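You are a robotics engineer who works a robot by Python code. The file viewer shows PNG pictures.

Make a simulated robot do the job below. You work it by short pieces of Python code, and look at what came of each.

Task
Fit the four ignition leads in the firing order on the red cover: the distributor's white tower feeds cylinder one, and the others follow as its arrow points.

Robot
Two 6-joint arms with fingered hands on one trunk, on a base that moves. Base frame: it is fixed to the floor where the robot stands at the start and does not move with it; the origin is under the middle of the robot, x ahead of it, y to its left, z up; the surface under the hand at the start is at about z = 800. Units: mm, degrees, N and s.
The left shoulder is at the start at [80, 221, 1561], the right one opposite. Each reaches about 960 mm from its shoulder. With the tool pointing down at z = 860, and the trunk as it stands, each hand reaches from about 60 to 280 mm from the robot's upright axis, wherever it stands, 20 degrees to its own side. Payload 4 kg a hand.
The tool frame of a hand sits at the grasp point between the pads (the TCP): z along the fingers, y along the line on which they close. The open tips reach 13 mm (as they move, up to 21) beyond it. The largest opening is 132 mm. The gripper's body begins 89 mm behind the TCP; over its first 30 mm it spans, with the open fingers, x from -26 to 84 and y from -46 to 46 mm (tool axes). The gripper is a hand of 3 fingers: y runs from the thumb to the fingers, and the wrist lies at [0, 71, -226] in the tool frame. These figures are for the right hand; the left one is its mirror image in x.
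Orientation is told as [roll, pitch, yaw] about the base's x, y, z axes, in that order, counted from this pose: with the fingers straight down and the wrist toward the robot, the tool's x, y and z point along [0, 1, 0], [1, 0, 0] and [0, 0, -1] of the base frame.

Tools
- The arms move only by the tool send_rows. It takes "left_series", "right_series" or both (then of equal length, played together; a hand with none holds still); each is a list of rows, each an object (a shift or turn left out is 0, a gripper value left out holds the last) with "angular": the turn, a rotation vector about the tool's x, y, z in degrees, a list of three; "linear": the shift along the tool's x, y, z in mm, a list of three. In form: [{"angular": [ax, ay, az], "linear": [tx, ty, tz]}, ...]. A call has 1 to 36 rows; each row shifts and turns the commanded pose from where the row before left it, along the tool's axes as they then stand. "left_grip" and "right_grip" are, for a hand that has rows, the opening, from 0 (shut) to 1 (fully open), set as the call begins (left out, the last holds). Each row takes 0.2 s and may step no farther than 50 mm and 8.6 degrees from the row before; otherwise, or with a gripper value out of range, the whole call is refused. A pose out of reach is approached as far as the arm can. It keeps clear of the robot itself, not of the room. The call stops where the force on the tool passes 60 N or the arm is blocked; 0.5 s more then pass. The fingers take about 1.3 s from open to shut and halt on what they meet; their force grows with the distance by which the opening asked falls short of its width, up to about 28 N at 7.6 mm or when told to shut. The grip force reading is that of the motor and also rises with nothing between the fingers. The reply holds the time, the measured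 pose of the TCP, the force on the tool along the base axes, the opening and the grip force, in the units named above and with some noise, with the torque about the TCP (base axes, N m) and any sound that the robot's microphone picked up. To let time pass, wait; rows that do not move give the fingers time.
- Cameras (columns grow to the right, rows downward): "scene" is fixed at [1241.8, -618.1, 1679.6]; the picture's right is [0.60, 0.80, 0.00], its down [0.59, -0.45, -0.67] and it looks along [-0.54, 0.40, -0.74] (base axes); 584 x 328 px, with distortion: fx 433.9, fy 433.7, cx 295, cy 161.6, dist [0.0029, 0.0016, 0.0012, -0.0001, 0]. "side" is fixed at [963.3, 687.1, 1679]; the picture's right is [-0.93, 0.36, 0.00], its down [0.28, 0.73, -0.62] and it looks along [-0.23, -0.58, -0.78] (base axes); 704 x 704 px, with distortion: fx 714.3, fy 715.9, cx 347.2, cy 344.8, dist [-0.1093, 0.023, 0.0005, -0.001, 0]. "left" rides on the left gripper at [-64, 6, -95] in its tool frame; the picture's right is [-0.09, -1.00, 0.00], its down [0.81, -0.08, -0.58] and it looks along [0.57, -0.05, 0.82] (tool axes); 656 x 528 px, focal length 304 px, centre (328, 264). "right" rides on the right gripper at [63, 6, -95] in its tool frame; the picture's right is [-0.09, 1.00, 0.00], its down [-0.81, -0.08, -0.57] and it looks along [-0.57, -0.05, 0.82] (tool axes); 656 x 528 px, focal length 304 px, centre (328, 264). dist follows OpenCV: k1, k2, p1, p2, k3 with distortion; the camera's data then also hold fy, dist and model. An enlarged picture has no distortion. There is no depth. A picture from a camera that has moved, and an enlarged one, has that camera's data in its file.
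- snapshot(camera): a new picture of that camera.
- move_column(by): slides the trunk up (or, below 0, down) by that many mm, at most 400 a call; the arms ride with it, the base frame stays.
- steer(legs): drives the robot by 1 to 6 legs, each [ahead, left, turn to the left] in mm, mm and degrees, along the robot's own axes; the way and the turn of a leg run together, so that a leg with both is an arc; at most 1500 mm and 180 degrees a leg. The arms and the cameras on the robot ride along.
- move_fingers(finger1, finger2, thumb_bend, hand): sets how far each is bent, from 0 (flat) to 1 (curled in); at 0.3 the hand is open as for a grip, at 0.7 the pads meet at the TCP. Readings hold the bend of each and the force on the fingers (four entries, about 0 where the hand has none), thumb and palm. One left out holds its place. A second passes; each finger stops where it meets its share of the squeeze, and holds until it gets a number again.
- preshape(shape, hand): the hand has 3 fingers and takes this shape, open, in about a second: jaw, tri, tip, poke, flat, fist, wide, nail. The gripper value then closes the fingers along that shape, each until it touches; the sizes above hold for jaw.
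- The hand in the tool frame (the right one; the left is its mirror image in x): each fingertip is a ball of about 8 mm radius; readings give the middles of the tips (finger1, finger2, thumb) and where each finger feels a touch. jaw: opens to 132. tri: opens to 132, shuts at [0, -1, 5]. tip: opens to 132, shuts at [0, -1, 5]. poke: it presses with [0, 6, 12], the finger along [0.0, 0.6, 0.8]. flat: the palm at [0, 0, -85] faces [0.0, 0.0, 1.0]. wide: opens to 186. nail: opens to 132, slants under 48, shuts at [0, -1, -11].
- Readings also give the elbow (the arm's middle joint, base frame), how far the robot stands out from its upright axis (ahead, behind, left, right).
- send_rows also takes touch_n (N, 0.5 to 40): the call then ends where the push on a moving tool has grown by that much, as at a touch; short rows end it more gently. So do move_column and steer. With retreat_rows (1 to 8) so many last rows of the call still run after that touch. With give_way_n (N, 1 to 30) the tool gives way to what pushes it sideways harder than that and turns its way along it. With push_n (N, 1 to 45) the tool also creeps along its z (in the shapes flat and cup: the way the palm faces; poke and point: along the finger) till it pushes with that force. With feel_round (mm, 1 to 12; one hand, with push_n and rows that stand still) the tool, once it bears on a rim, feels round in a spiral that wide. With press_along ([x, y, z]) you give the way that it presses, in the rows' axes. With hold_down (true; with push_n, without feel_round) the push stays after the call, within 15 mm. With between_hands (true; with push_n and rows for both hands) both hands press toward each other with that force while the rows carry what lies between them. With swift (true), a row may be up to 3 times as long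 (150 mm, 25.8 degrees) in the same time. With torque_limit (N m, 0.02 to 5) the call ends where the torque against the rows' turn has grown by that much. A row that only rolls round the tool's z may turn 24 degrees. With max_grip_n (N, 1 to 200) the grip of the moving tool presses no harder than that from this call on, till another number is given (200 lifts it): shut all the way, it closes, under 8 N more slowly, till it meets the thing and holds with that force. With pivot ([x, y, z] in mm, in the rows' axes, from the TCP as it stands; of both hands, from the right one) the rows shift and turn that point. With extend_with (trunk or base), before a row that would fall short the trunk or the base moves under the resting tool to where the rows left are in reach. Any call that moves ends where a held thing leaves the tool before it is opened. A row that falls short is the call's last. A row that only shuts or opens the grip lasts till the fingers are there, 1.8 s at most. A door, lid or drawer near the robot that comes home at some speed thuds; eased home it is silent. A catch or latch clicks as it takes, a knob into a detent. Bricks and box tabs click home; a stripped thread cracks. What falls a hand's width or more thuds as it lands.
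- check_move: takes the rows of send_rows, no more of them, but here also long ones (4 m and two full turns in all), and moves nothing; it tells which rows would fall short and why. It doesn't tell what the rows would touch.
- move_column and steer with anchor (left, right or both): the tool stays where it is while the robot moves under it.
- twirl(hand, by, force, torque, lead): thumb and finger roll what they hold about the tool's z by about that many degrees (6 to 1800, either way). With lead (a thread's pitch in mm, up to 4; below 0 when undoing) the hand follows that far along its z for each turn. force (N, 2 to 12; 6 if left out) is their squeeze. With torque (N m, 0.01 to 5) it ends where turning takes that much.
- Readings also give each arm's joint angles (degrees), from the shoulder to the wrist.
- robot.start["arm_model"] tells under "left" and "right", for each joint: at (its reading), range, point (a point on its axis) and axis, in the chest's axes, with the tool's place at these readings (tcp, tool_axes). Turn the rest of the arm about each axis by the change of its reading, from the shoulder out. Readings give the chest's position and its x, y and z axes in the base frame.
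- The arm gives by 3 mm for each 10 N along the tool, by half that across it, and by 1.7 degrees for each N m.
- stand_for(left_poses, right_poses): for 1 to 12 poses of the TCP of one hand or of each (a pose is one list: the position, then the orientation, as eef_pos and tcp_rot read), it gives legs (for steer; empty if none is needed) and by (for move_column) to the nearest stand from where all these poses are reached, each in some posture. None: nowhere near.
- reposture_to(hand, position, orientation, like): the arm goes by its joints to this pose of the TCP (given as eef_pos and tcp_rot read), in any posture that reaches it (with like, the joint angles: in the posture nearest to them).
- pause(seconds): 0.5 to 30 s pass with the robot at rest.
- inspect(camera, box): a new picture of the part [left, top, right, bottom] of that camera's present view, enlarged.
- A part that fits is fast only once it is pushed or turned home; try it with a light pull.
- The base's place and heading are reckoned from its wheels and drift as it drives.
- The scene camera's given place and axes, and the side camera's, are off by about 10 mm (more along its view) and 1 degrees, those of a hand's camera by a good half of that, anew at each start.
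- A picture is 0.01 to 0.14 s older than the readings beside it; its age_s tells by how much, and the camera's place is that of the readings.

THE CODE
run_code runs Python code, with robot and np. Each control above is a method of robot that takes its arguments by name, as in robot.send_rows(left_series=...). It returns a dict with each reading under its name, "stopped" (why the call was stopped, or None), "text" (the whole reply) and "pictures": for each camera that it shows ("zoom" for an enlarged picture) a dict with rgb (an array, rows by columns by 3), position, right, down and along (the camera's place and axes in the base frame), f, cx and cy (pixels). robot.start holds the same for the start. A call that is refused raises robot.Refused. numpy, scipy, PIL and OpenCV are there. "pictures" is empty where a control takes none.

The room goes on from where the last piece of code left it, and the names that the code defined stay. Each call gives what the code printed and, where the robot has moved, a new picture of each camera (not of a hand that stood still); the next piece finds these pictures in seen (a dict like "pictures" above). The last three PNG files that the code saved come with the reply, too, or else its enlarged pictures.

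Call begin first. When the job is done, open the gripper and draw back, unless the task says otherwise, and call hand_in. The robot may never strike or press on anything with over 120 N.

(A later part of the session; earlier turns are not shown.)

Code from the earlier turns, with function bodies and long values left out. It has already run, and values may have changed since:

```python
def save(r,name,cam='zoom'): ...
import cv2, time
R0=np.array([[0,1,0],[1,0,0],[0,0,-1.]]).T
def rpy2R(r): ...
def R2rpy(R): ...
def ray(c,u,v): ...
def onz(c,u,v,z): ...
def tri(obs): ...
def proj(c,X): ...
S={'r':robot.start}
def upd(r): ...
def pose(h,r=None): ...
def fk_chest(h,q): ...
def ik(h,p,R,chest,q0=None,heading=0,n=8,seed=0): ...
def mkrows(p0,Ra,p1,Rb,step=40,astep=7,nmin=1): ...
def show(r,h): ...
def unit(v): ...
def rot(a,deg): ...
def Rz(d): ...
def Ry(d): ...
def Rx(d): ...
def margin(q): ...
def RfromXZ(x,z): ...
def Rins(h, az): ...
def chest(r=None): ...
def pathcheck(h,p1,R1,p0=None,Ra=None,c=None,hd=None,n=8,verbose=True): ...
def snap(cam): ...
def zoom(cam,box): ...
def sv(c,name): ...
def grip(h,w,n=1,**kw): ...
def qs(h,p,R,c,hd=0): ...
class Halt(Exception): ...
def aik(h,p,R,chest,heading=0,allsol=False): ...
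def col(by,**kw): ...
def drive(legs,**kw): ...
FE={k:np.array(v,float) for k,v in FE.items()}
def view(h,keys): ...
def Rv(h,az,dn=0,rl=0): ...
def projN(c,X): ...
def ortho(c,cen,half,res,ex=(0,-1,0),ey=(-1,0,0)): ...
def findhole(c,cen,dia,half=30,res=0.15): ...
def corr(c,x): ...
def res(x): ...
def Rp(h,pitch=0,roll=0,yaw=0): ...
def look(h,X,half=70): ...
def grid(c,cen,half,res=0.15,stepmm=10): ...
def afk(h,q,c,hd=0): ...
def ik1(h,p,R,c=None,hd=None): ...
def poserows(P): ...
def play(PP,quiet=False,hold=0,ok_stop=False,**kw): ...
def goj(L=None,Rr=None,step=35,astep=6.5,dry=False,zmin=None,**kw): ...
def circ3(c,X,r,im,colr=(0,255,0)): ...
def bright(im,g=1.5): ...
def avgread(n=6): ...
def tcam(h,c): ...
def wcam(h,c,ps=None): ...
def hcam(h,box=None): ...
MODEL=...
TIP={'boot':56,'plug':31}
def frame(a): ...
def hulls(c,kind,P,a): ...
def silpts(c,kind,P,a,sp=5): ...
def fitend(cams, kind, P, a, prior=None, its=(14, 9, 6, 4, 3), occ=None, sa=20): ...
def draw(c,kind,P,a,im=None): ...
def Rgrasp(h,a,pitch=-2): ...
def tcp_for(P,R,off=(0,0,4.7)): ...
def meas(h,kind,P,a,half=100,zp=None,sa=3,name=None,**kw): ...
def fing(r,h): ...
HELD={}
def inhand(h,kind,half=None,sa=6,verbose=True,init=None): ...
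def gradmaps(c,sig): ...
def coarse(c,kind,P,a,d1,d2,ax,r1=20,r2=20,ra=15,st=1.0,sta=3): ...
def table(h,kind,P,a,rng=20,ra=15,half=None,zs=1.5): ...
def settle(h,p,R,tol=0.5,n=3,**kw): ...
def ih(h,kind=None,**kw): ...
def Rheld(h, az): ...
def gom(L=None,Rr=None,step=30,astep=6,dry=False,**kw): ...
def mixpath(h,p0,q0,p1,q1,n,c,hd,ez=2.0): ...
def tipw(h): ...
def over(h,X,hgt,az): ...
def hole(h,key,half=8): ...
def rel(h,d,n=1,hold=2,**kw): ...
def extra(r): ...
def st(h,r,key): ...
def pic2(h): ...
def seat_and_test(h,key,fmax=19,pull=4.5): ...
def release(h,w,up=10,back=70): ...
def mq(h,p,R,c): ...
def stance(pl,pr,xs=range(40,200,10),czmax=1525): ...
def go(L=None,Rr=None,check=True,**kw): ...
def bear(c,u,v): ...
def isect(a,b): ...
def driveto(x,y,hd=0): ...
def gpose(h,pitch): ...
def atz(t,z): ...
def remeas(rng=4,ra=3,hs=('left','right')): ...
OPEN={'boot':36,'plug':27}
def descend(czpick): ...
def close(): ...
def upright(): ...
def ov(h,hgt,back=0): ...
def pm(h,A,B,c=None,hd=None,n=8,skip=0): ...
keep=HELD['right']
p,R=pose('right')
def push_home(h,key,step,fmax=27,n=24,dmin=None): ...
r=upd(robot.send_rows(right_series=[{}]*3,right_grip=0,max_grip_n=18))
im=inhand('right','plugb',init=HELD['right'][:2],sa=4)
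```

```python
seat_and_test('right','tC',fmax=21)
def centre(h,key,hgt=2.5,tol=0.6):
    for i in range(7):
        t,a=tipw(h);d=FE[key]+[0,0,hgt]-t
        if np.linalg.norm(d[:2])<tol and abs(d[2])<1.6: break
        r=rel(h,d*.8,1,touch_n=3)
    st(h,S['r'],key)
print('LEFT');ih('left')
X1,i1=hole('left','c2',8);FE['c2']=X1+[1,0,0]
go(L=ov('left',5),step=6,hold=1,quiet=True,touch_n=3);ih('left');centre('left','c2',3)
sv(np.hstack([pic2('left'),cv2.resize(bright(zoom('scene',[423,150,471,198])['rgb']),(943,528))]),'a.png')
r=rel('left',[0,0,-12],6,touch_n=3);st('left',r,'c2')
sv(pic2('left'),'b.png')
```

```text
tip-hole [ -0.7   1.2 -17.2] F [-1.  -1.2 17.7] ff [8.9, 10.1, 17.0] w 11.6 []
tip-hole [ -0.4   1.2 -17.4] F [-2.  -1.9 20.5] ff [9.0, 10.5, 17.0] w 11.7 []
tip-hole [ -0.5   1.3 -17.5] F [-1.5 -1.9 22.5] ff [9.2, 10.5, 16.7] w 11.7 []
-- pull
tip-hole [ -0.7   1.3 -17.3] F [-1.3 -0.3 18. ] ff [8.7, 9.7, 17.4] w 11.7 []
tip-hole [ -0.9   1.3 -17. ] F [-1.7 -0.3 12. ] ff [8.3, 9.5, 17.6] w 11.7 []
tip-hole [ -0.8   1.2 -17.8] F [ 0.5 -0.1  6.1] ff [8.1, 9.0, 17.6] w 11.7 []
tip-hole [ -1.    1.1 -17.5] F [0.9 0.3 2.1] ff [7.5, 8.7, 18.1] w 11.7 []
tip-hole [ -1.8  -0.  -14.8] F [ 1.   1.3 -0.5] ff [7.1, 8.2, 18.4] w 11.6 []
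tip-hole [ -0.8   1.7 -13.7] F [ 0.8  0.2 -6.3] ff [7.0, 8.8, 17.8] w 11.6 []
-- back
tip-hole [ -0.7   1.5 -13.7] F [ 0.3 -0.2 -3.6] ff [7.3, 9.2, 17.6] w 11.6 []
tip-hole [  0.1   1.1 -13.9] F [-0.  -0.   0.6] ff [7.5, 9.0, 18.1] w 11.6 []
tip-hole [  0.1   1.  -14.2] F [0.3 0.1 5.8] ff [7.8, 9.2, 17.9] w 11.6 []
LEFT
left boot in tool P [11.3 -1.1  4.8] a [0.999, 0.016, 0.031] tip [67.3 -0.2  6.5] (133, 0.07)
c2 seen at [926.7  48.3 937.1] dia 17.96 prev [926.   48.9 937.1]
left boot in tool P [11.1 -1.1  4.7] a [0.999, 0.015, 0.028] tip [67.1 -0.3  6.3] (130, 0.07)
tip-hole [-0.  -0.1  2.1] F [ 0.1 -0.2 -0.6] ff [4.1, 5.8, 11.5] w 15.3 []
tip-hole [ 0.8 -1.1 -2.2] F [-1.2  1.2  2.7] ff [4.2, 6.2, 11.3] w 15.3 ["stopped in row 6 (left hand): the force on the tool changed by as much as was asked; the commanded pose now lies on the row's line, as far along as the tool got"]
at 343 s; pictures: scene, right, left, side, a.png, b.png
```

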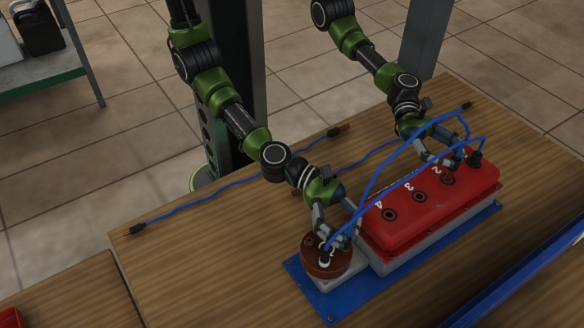

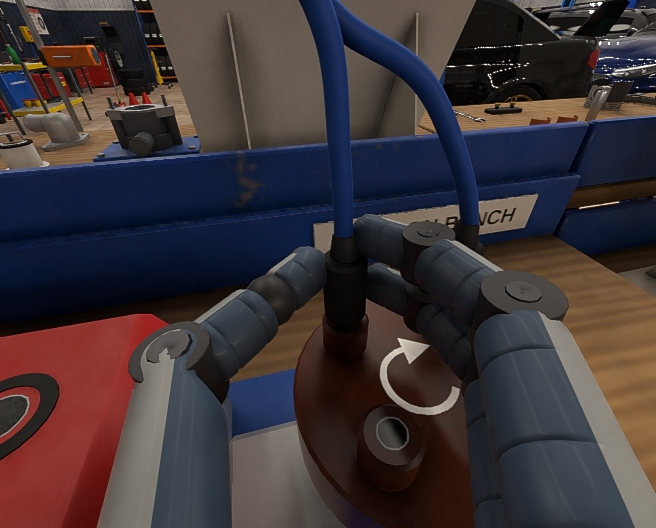

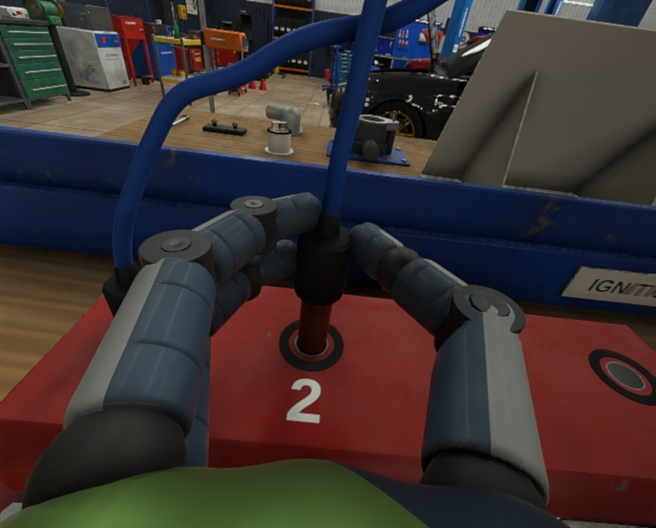

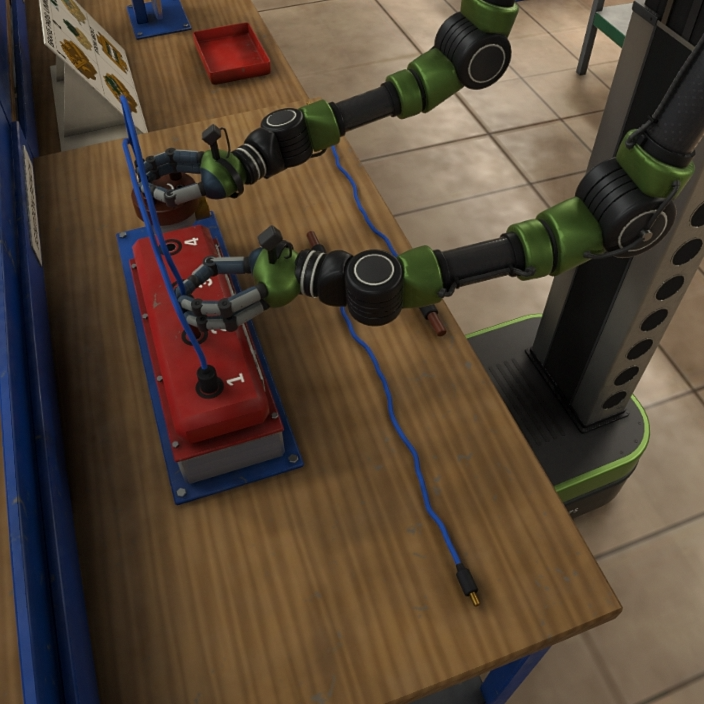

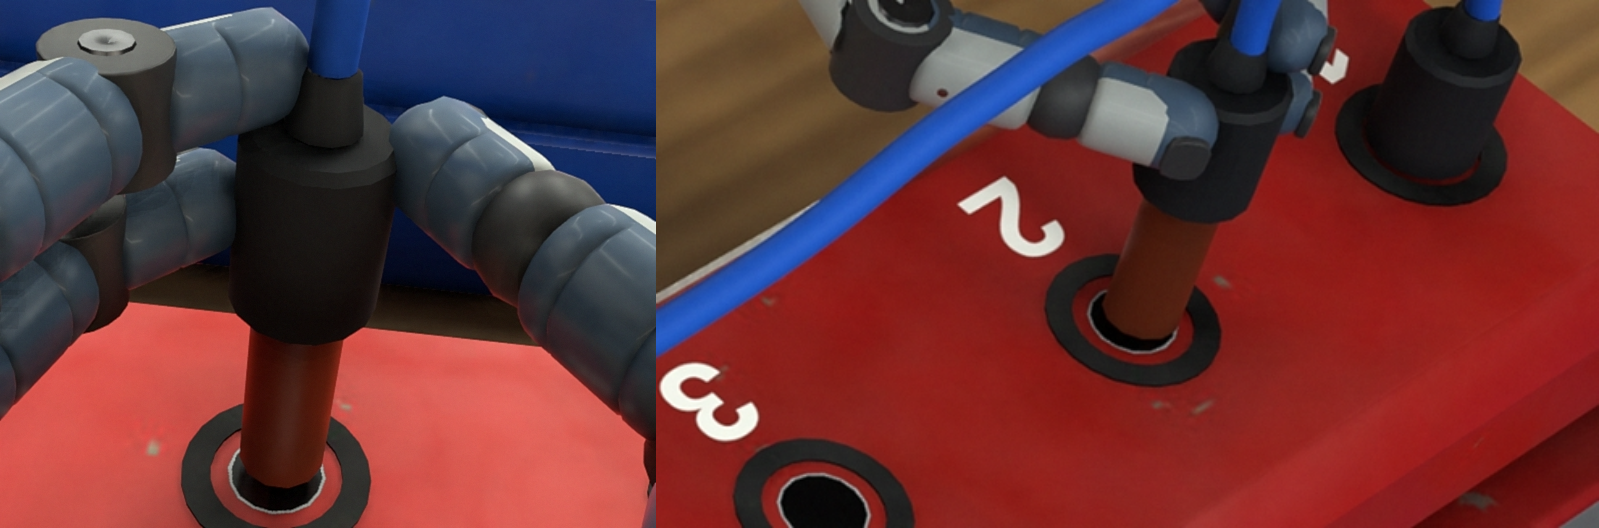

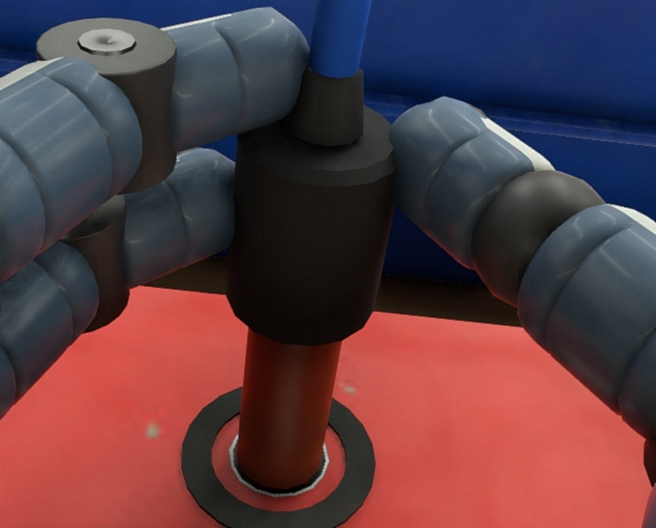

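```python
i1=pic2('right')
for i in range(10):
    r=rel('right',[0,0,-1.5],1);F,d=st('right',r,'tC')
    if F[2]>23: break
i2=pic2('right')
for i in range(6):
    r=rel('right',[0,0,2],1);F,d=st('right',r,'tC')
    if F[2]<7: break
sv(np.hstack([i1,i2,pic2('right')]),'a.png')
print('LEFT')
r=rel('left',[-0.8,1.0,0.5],1);st('left',r,'c2')
r=rel('left',[0,0,-10],5,touch_n=3);st('left',r,'c2')
sv(pic2('left'),'b.png')
```

```text
tip-hole [  0.3   1.1 -13.9] F [-0.2  0.2  3.8] ff [7.4, 9.5, 17.9] w 11.6 []
tip-hole [  0.4   1.2 -14. ] F [0.1 0.2 6.2] ff [7.5, 9.3, 17.8] w 11.6 []
tip-hole [  0.7   1.  -14.3] F [-0.4  0.1  9.1] ff [7.8, 9.6, 18.0] w 11.6 []
tip-hole [  0.6  -0.1 -14.3] F [-0.9  0.1 11.5] ff [7.7, 9.8, 17.7] w 11.6 []
tip-hole [  1.    1.  -14.5] F [-1.2 -0.1 12.2] ff [7.7, 10.1, 17.4] w 11.6 []
tip-hole [  0.3   1.4 -17.8] F [-1.5 -0.5 12.8] ff [7.8, 10.3, 17.3] w 11.6 []
tip-hole [  0.4   1.4 -18. ] F [-1.6 -1.  15.8] ff [8.2, 10.4, 17.3] w 11.6 []
tip-hole [  0.5   1.3 -18.2] F [-2.2 -1.1 18.1] ff [8.8, 10.5, 17.2] w 11.7 []
tip-hole [  0.8   2.  -17. ] F [-2.9 -1.4 19.6] ff [8.8, 10.6, 17.0] w 11.7 []
tip-hole [  0.9   2.  -17.1] F [-3.  -1.1 21.3] ff [9.1, 10.8, 17.0] w 12.0 []
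tip-hole [  0.7   1.9 -17. ] F [-2.8 -1.  20.7] ff [8.8, 10.1, 17.7] w 12.0 []
tip-hole [  0.6   1.9 -16.9] F [-2.5 -1.2 17.9] ff [8.7, 10.1, 17.5] w 12.0 []
tip-hole [  0.4   2.  -16.7] F [-2.1 -0.6 13.7] ff [8.6, 10.0, 17.4] w 11.8 []
tip-hole [  0.2   2.  -16.5] F [-1.6 -0.2  9.2] ff [8.2, 9.7, 17.6] w 11.8 []
tip-hole [ -0.    1.  -16.5] F [-0.5  0.2  6. ] ff [7.9, 9.3, 18.0] w 11.8 []
LEFT
tip-hole [-0.6  0.6 -3.3] F [0.2 0.1 0. ] ff [4.2, 5.4, 11.6] w 15.3 []
tip-hole [ 0.1  0.7 -3.1] F [-0.8 -0.2 -0.6] ff [4.1, 5.6, 11.5] w 15.2 ["stopped in row 3 (left hand): the force on the tool changed by as much as was asked; the commanded pose now lies on the row's line, as far along as the tool got"]
at 356 s; pictures: scene, side, a.png, b.png
```

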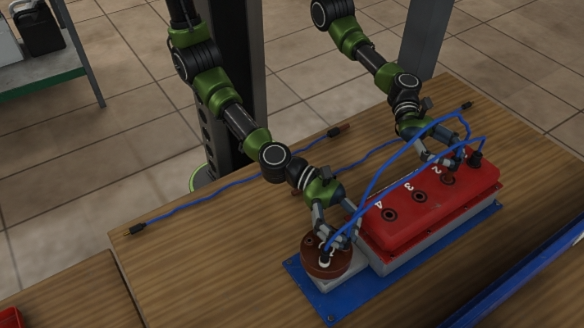

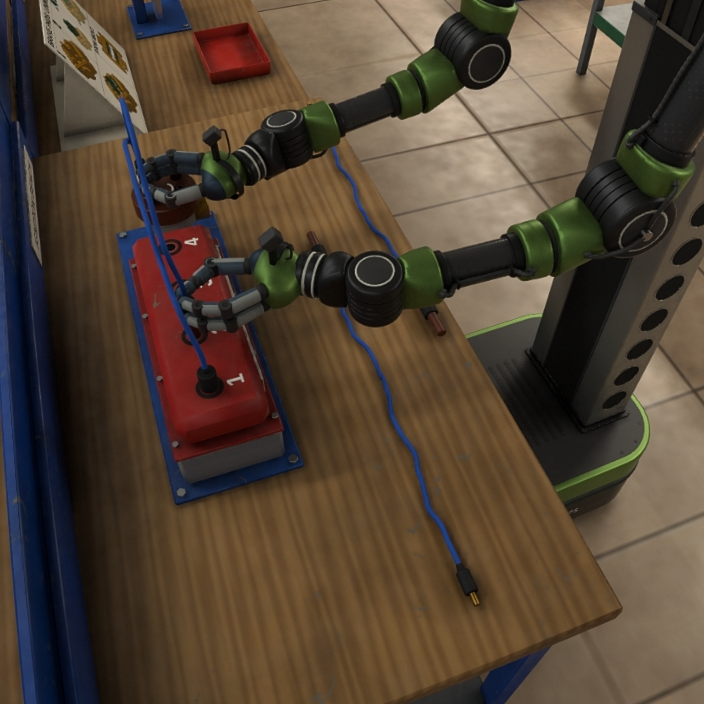

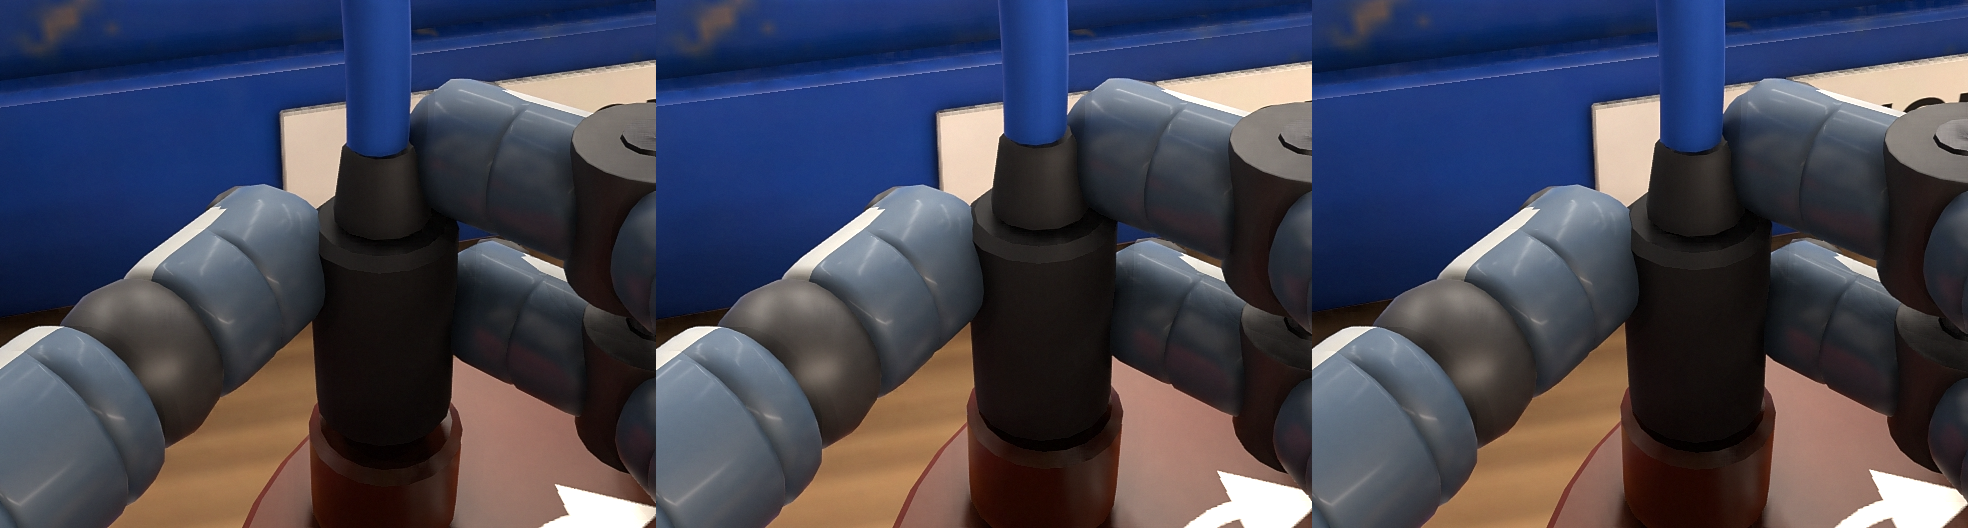

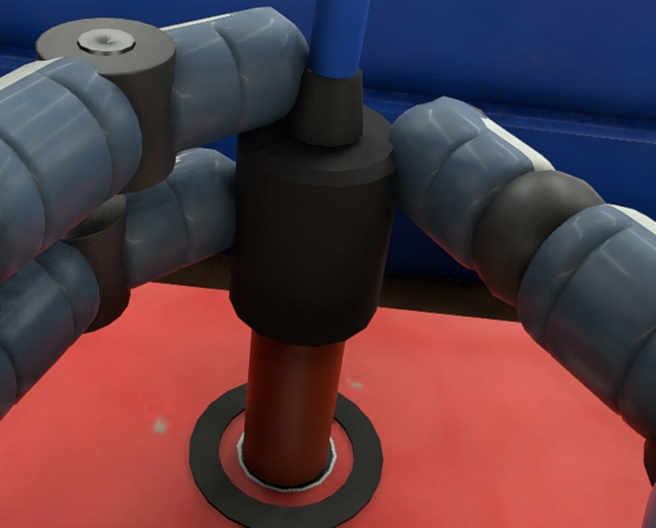

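```python
release('right',36,up=8,back=75)
for i in range(8):
    r=rel('left',[0,0,-3],2,hold=1);F,d=st('left',r,'c2')
    if r['stopped'] or np.linalg.norm(F)>6 or d[2]<-16: break
sv(pic2('left'),'b.png')
if d[2]<-10:
    r=upd(robot.send_rows(left_series=[{}]*3,left_grip=0,max_grip_n=22));print(push_home('left','c2',2.5,dmin=-46))
sv(pic2('left'),'c.png')
```

```text
released F [-0.3, 0.0, 0.2] 36.6 []
t 362.7 stopped None | right pos [855.2, -237.0, 983.0] rot [88.0, -3.9, -104.7] F [-0.6, -0.1, 0.5] T [-0.04, -0.02, 0.0] w 36.6 gf 0.1 q [-4.5, -4.2, 0.0, 90.5, 88.7, -20.1, -2.0]
tip-hole [-1.3  1.2 -5.4] F [-0.8 -0.3 -0.3] ff [4.3, 5.8, 11.4] w 15.2 []
tip-hole [ -0.6   1.  -10.8] F [-0.9  0.3 -0.6] ff [4.2, 5.6, 11.5] w 15.2 []
tip-hole [ -0.1   0.  -12.1] F [-0.3  0.  -0.6] ff [4.1, 5.7, 11.5] w 15.2 []
tip-hole [ -0.9   0.2 -15.3] F [-0.1 -0.3  0.6] ff [4.1, 5.5, 11.5] w 15.2 []
tip-hole [ -1.2   0.1 -17.8] F [-0.3  0.2  3.7] ff [4.4, 5.7, 11.4] w 15.2 []
tip-hole [  0.4  -0.1 -17.8] F [0.  0.4 5.3] ff [8.1, 10.0, 20.6] w 15.4 []
tip-hole [  0.1   0.6 -22.8] F [-0.5 -0.4  4.2] ff [8.2, 9.7, 20.9] w 15.4 []
tip-hole [ -0.8  -0.3 -23.4] F [1.1 0.1 5.2] ff [8.2, 9.8, 20.8] w 15.4 []
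tip-hole [ -0.8  -0.1 -24.6] F [-0.7 -0.8  8.4] ff [8.5, 9.7, 21.0] w 15.4 []
tip-hole [  0.3   1.5 -25.5] F [-1.   0.3 10.7] ff [8.7, 10.3, 20.8] w 15.4 []
tip-hole [ -0.3   0.3 -26.2] F [ 0.   0.  14.1] ff [8.8, 10.1, 20.9] w 15.4 []
tip-hole [ -0.2   0.5 -26.3] F [-0.3 -0.3 15.6] ff [9.2, 10.1, 20.9] w 15.4 []
tip-hole [ -0.3   0.7 -30.6] F [ 0.9  0.4 12.7] ff [9.0, 10.0, 20.7] w 15.4 []
tip-hole [ -0.   -0.  -32.6] F [ 0.4 -0.3 13.3] ff [9.0, 10.1, 20.6] w 15.4 []
tip-hole [  0.6  -0.5 -36. ] F [ 0.7  0.  12.9] ff [9.0, 10.1, 20.7] w 15.4 []
tip-hole [ -0.4  -0.  -38.8] F [ 0.9  0.6 13.7] ff [9.0, 10.0, 20.5] w 15.4 []
tip-hole [  1.3  -0.2 -40.4] F [ 1.4  0.5 12.8] ff [9.0, 10.1, 20.7] w 15.4 ['heard: snap']
True
at 376 s; pictures: scene, right, left, side, b.png, c.png
```

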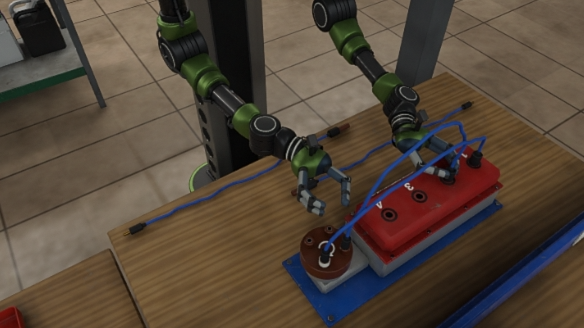

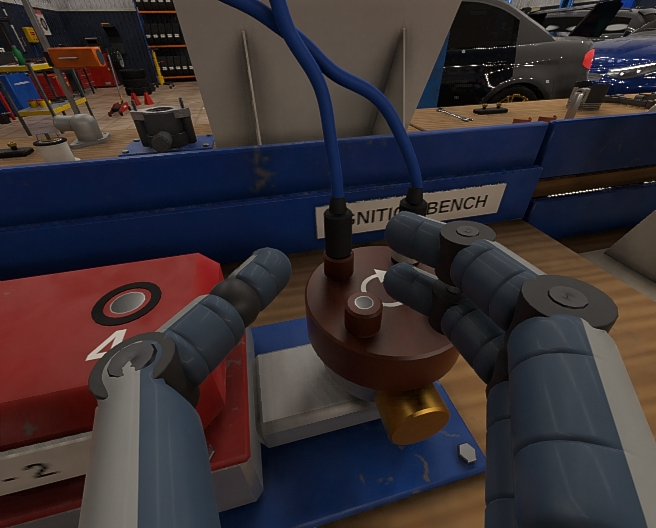

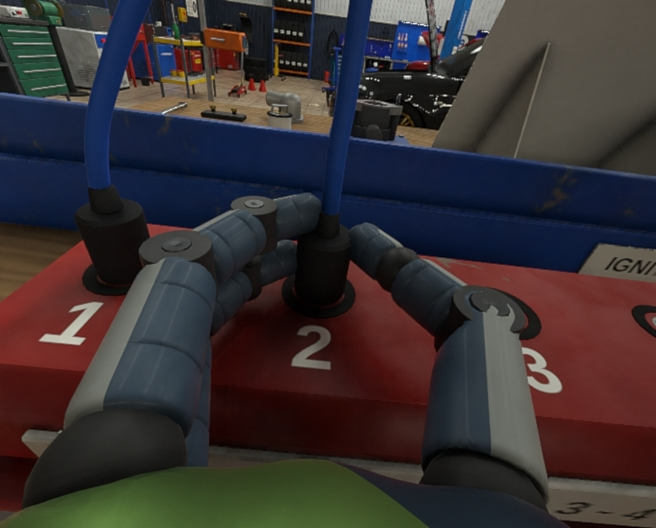

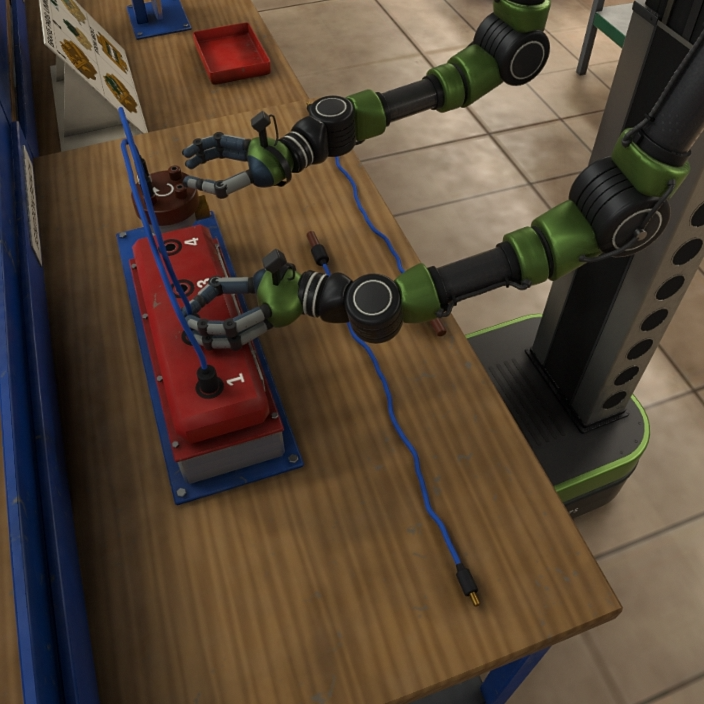

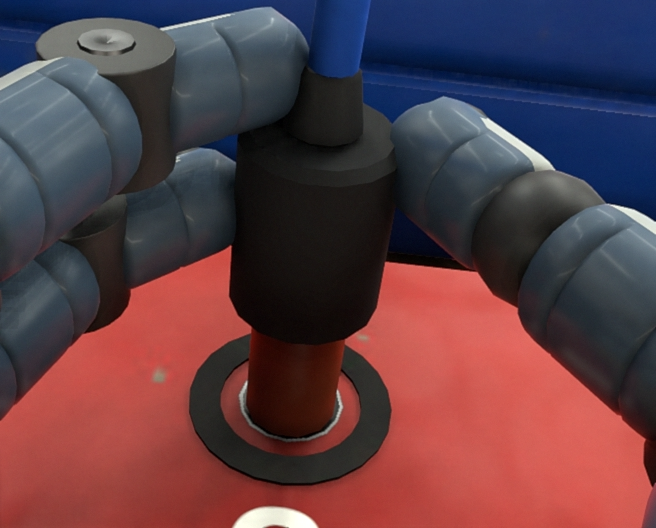

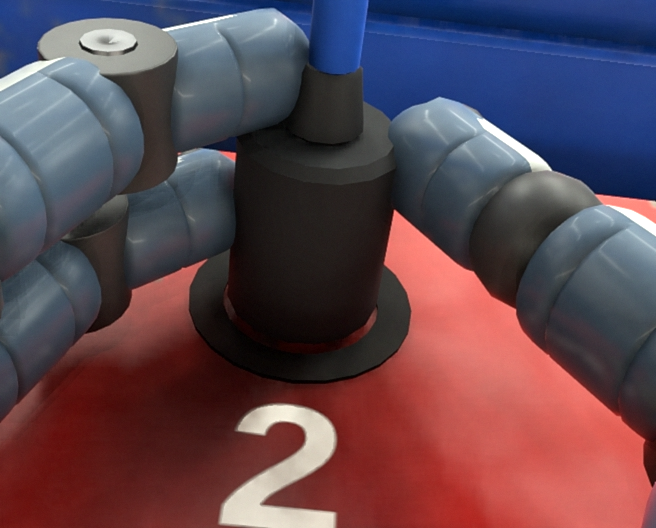

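```python
def press_relax(h,key,fmax=23):
    for i in range(8):
        r=rel(h,[0,0,-1.5],1);F,d=st(h,r,key)
        if F[2]>fmax: break
    for i in range(6):
        r=rel(h,[0,0,2],1);F,d=st(h,r,key)
        if F[2]<9: break
press_relax('left','c2')
release('left',44)
go(L=([790,80,985],Rins('left',0)),Rr=([780,-295,985],Rins('right',0)),step=20,astep=4,quiet=True,left_grip=0.7,right_grip=0.7)
go(L=([800,88,925],Ry(-8)@Rins('left',0)),Rr=([785,-290,925],Ry(-8)@Rins('right',0)),step=15,hold=2,touch_n=5)
sv(bright(look('right',[930,-287,955],60)['rgb'],1.8),'a.png');sv(bright(look('left',[929,92,955],90)['rgb'],1.8),'b.png')
```

```text
tip-hole [ -1.    0.1 -41.8] F [ 0.6  0.  13.4] ff [9.3, 10.2, 20.4] w 15.4 []
tip-hole [ -0.7  -0.  -41.9] F [ 0.9  0.8 15. ] ff [9.3, 10.3, 20.6] w 15.4 []
tip-hole [ -0.1  -0.  -42.1] F [-0.2  1.  18.8] ff [9.9, 10.3, 20.7] w 15.4 []
tip-hole [ -0.   -0.  -42.2] F [ 0.8  0.3 20.4] ff [10.0, 10.3, 20.6] w 15.4 []
tip-hole [  1.9   0.1 -42.6] F [ 0.7  0.5 22.4] ff [10.5, 10.3, 20.8] w 15.4 []
tip-hole [  2.2   0.1 -42.8] F [ 0.7  0.7 25.3] ff [11.3, 10.1, 20.6] w 15.4 []
tip-hole [  2.1  -0.  -42.7] F [ 0.6  0.1 22.9] ff [10.7, 10.1, 20.7] w 15.4 []
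tip-hole [  1.8   0.1 -42.5] F [ 1.2  1.1 19.7] ff [10.3, 10.2, 20.1] w 15.4 []
tip-hole [  1.5  -0.  -42.4] F [ 0.7 -0.2 15.9] ff [9.8, 10.1, 20.7] w 15.4 []
tip-hole [  1.1  -0.  -42.3] F [ 3.4  0.3 12.8] ff [9.4, 10.0, 20.3] w 15.4 []
tip-hole [  1.1   0.2 -42.2] F [ 2.9 -1.3  9.8] ff [9.0, 9.8, 20.9] w 15.4 []
tip-hole [  0.3   0.9 -41.4] F [ 2.1 -1.2  6.9] ff [8.8, 9.7, 20.8] w 15.4 []
released F [-1.2, 0.0, 0.2] 43.9 []
t 391.1 stopped None | left pos [850.9, 49.5, 981.5] rot [-88.3, 0.9, 90.1] F [-0.1, -0.3, 0.3] T [-0.01, -0.02, 0.0] w 43.9 gf 0.0 q [-7.3, -2.1, 0.0, 86.6, 97.1, -33.5, -7.3]
t 395.6 stopped None | left pos [798.8, 87.9, 923.2] rot [-98.5, -0.1, 89.9] F [-0.2, -0.3, 0.3] T [0.0, 0.03, -0.01] w 93.5 gf 0.1 q [-1.4, -4.7, 0.0, 72.3, 122.0, -48.3, -43.4]
t 395.6 stopped None | right pos [784.2, -290.2, 926.5] rot [98.1, -0.3, -89.9] F [-0.1, 0.4, 0.0] T [-0.01, 0.04, -0.02] w 92.6 gf 0.0 q [16.4, -6.3, 0.0, 74.7, 110.1, -61.6, -34.0]
at 396 s; pictures: scene, right, left, side, a.png, b.png
```

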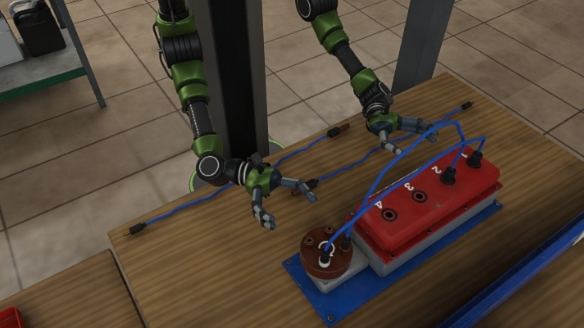

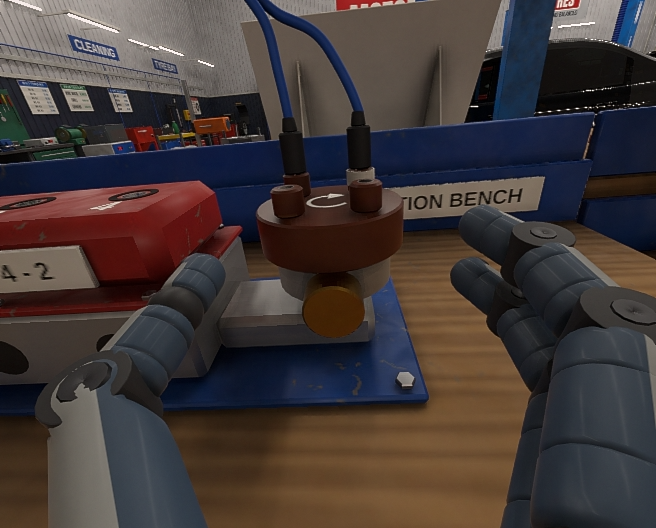

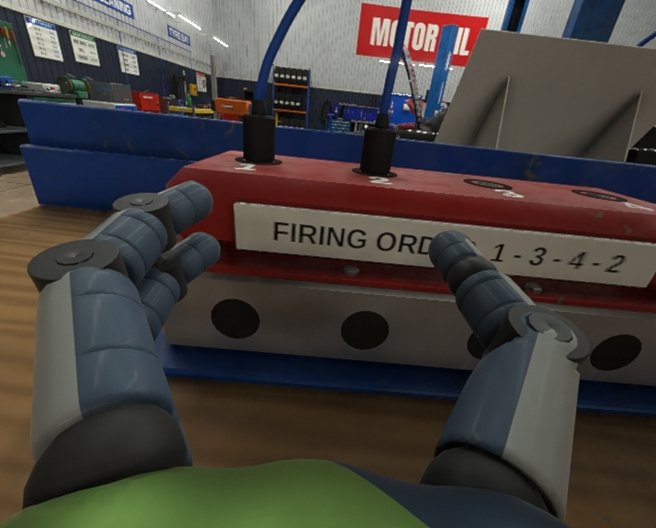

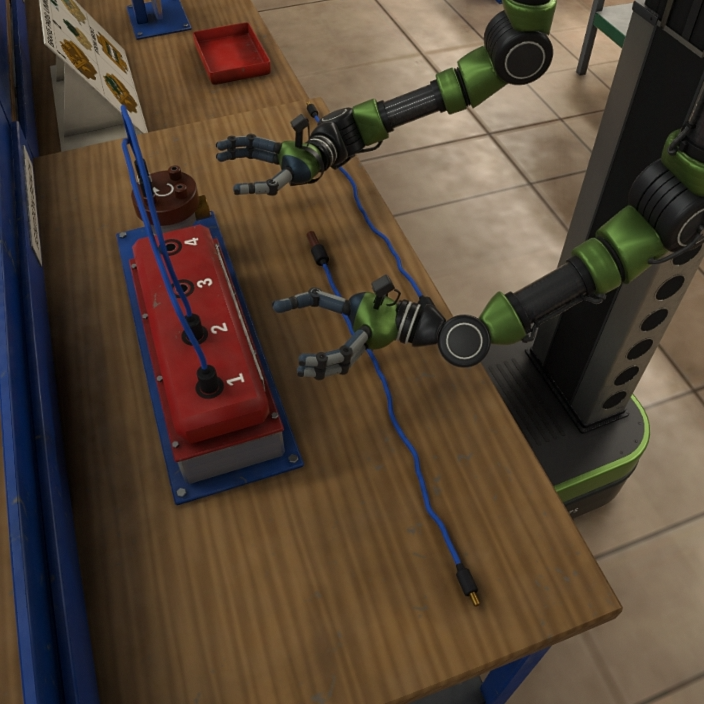

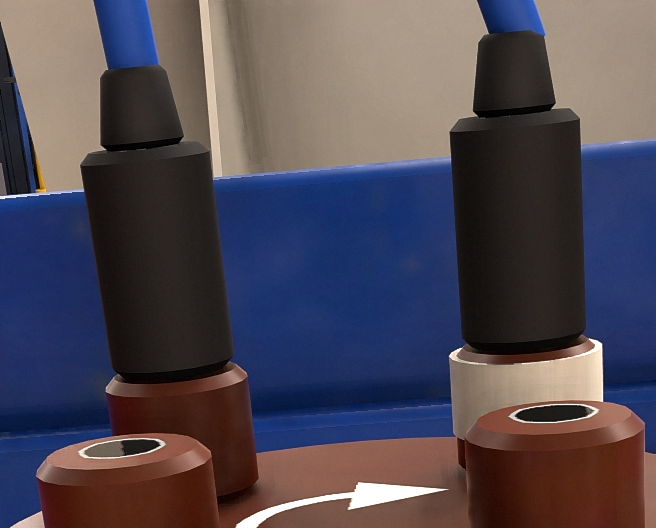

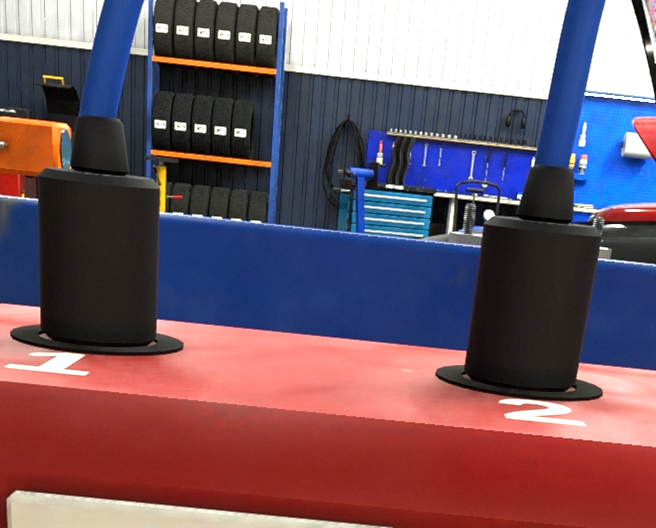

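```python
go(L=([770,130,1000],Rins('left',0)),Rr=([770,-290,1000],Rins('right',0)),step=20,quiet=True,left_grip=60/132,right_grip=60/132)
col(1570-chest()[0][2])
for c in ([180,140,1520],[175,140,1520],[185,140,1520],[185,170,1520],[185,170,1515]):
    print(c,mq('left',[706,433,815],R0,np.array(c,float)),mq('right',[682,-143,815],R0,np.array(c,float)))
c=chest()[0]
go(L=([720,c[1]+280,975],Ry(-40)@R0),Rr=([710,c[1]-290,975],Ry(-40)@R0),quiet=True)
driveto(183,155)
cl,cr=hcam('left'),hcam('right');print(projN(cl,[706,443.6,809]),projN(cr,[682,-153.5,812]))
```

```text
col None [189.3, -58.2, 1568.0] [771.7, 130.6, 1134.9] [770.3, -290.1, 1134.6]
[180, 140, 1520] 7.788651426334283 4.737261428486718
[175, 140, 1520] 6.07902136657629 5.514802853062349
[185, 140, 1520] 8.587488509624876 4.02602320536711
[185, 170, 1520] 7.6201420099442885 5.035727681229588
[185, 170, 1515] 6.128930108966998 3.784814329951587
drive None [183.8, 158.7, 0.8] [714.9, 441.0, 977.0] [706.1, -128.8, 977.5]
[472.9 179.9] [168.7 228.9]
at 405 s; pictures: scene, right, left, side
```

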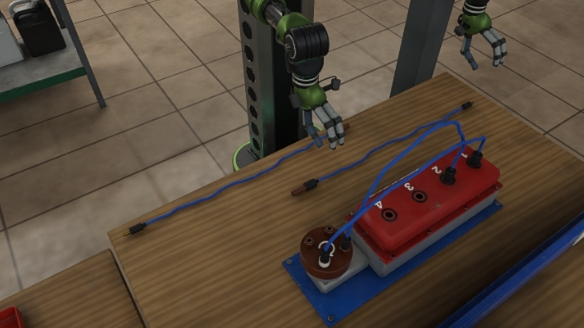

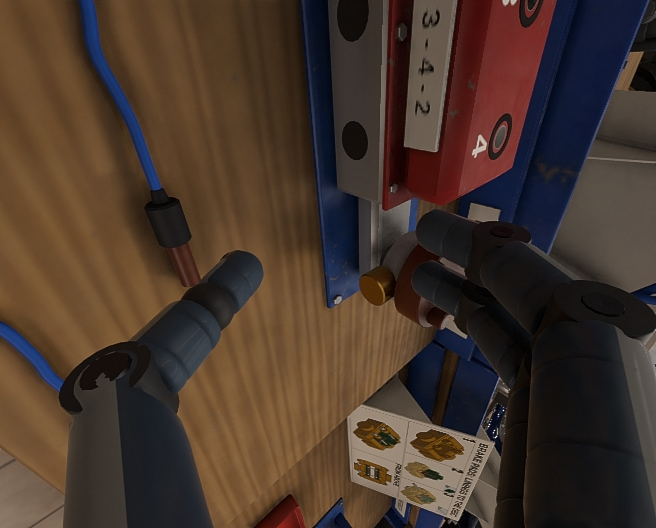

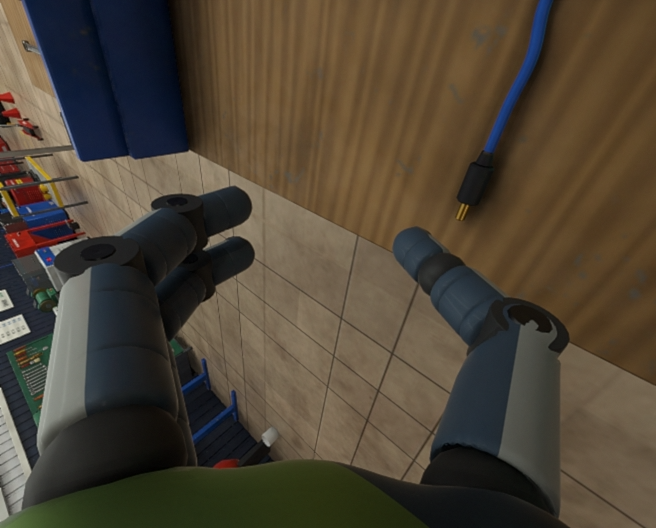

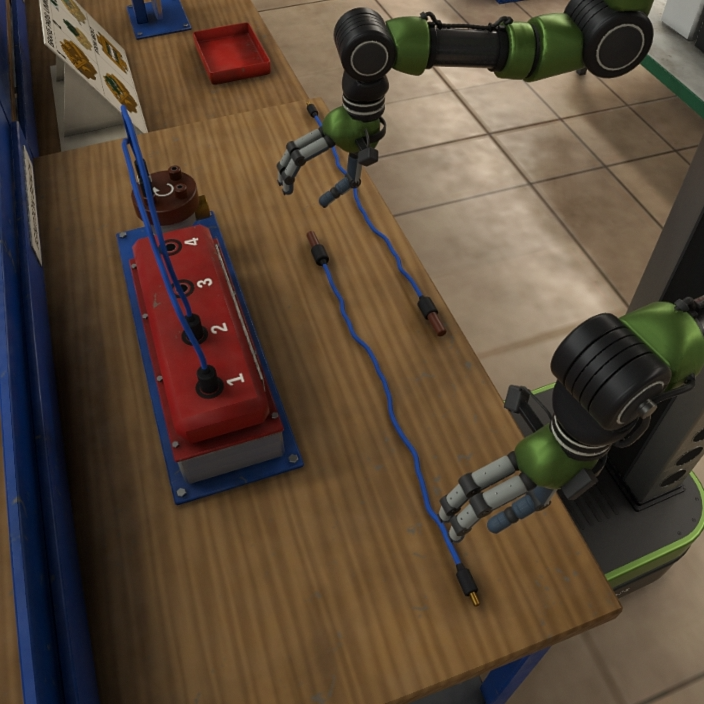

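```python
E={'left':['plug',onz(cl,475,182,809),[0,1,0]],'right':['boot',onz(cr,167,222,812),[0,-1,0]]};print(E)
go(L=atz(gpose('left',-8),872),Rr=atz(gpose('right',-8),872),hold=2,quiet=True)
remeas(10,9)
def descend(czpick):
    dz=chest()[0][2]-czpick
    go(L=atz(gpose('left',-4),826+dz),Rr=atz(gpose('right',-4),826+dz),nmin=2,hold=2,left_grip=(OPEN[E['left'][0]]+4)/132,right_grip=(OPEN[E['right'][0]]+4)/132,quiet=True)
    col(-dz);upd(robot.pause(seconds=0.5));remeas()
    go(L=atz(gpose('left',-.5),821),Rr=atz(gpose('right',-.5),821),nmin=3,hold=2,left_grip=OPEN[E['left'][0]]/132,right_grip=OPEN[E['right'][0]]/132)
    remeas(3,0)
    for h in ['left','right']:
        k,P,a=E[h];t=gpose(h,-.5);kw={('L' if h=='left' else 'Rr'):atz(t,t[0][2]-(3 if k=='plug' else 0))}
        r=go(**kw,step=0.5 if k=='plug' else 1,touch_n=2.5,ok_stop=True);fing(r,h)
    remeas(3,0)
descend(1521)
```

```text
{'left': ['plug', array([704. , 444.6, 809. ]), [0, 1, 0]], 'right': ['boot', array([ 682.8, -148.1,  812. ]), [0, -1, 0]]}
left plug score 0.88 P [704.  445.  808.9] a [0.03, 1.0, -0.004] (150, 0.07) 152 in tool [12.4 -7.7 62.7] [1.0, 0.027, 0.012]
right boot score 0.95 P [ 683.2 -152.5  810.6] a [-0.056, -0.998, 0.002] (168, 0.06) 168 in tool [-14.2  -6.8  60.4] [-0.998, -0.057, -0.015]
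col None [187.9, 156.4, 1523.1] [701.7, 434.2, 826.0] [682.8, -142.3, 826.3]
left plug score 0.74 P [702.4 444.6 808.6] a [0.03, 1.0, 0.007] (162, 0.09) 162 in tool [10.6 -1.3 17.2] [1.0, 0.0, -0.012]
right boot score 0.97 P [ 681.4 -154.   811.2] a [-0.057, -0.998, 0.002] (168, 0.06) 168 in tool [-11.4  -2.   14.8] [-1.0, 0.001, 0.001]
t 411.7 stopped None | left pos [703.5, 435.3, 821.5] rot [0.1, -0.7, -1.6] F [0.7, -0.2, -0.1] T [0.02, 0.03, 0.02] w 25.7 gf 0.1 q [5.4, 26.5, 0.0, 43.6, -5.3, -109.0, -7.8]
t 411.7 stopped None | right pos [682.3, -143.8, 820.7] rot [0.2, -0.7, -3.5] F [0.2, 0.0, -0.6] T [-0.01, 0.0, 0.0] w 35.4 gf 0.0 q [10.7, 21.4, 0.0, 51.7, -4.3, -112.0, -6.9]
left plug score 0.76 P [703.8 445.3 808.5] a [0.026, 1.0, 0.009] (162, 0.09) 162 in tool [ 9.9 -0.1 13. ] [1.0, -0.002, -0.007]
right boot score 0.94 P [ 681.7 -154.8  810.8] a [-0.06, -0.998, 0.002] (169, 0.06) 169 in tool [-11.1  -0.1   9.9] [-1.0, 0.001, -0.006]
t 415.6 stopped stopped in row 17 (left hand): the force on the tool changed by as much as was asked; the commanded pose now lies on the row's line, as far along as the tool got | left pos [702.6, 434.5, 814.9] rot [0.2, -0.4, -1.8] F [0.1, -0.3, 0.5] T [-0.03, 0.02, 0.02] w 26.4 gf 0.1 q [5.4, 27.5, 0.0, 40.7, -5.2, -107.1, -7.6]
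left w 26.4 gf 0.1 [0.1, 0.0, 0.0, 0.1, 0.4, 0.1] [[-12.6, 21.7, 4.9], [12.0, 20.9, 6.0], [-0.2, -23.5, 4.5]] F [0.1, -0.3, 0.5]
t 417.1 stopped None | right pos [682.4, -142.4, 817.1] rot [0.2, -0.7, -3.5] F [0.3, -0.5, -0.2] T [0.02, -0.01, -0.04] w 35.4 gf 0.1 q [10.7, 21.8, 0.0, 50.2, -4.3, -110.8, -6.9]
right w 35.4 gf 0.1 [0.1, 0.0, 0.1, 0.0, 0.1, 0.0] [[12.3, 26.1, 4.8], [-11.7, 24.8, 5.0], [0.2, -27.4, 4.5]] F [0.3, -0.5, -0.2]
left plug score 0.86 P [702.8 444.4 809.3] a [0.029, 1.0, -0.001] (161, 0.07) 160 in tool [ 9.4 -0.2  5.6] [1.0, -0.0, 0.003]
right boot score 0.92 P [ 682.  -153.8  811.5] a [-0.06, -0.998, 0.004] (169, 0.06) 169 in tool [-11.4   0.3   5.6] [-1.0, 0.002, -0.007]
at 417 s; pictures: scene, right, left, side, a.png
```

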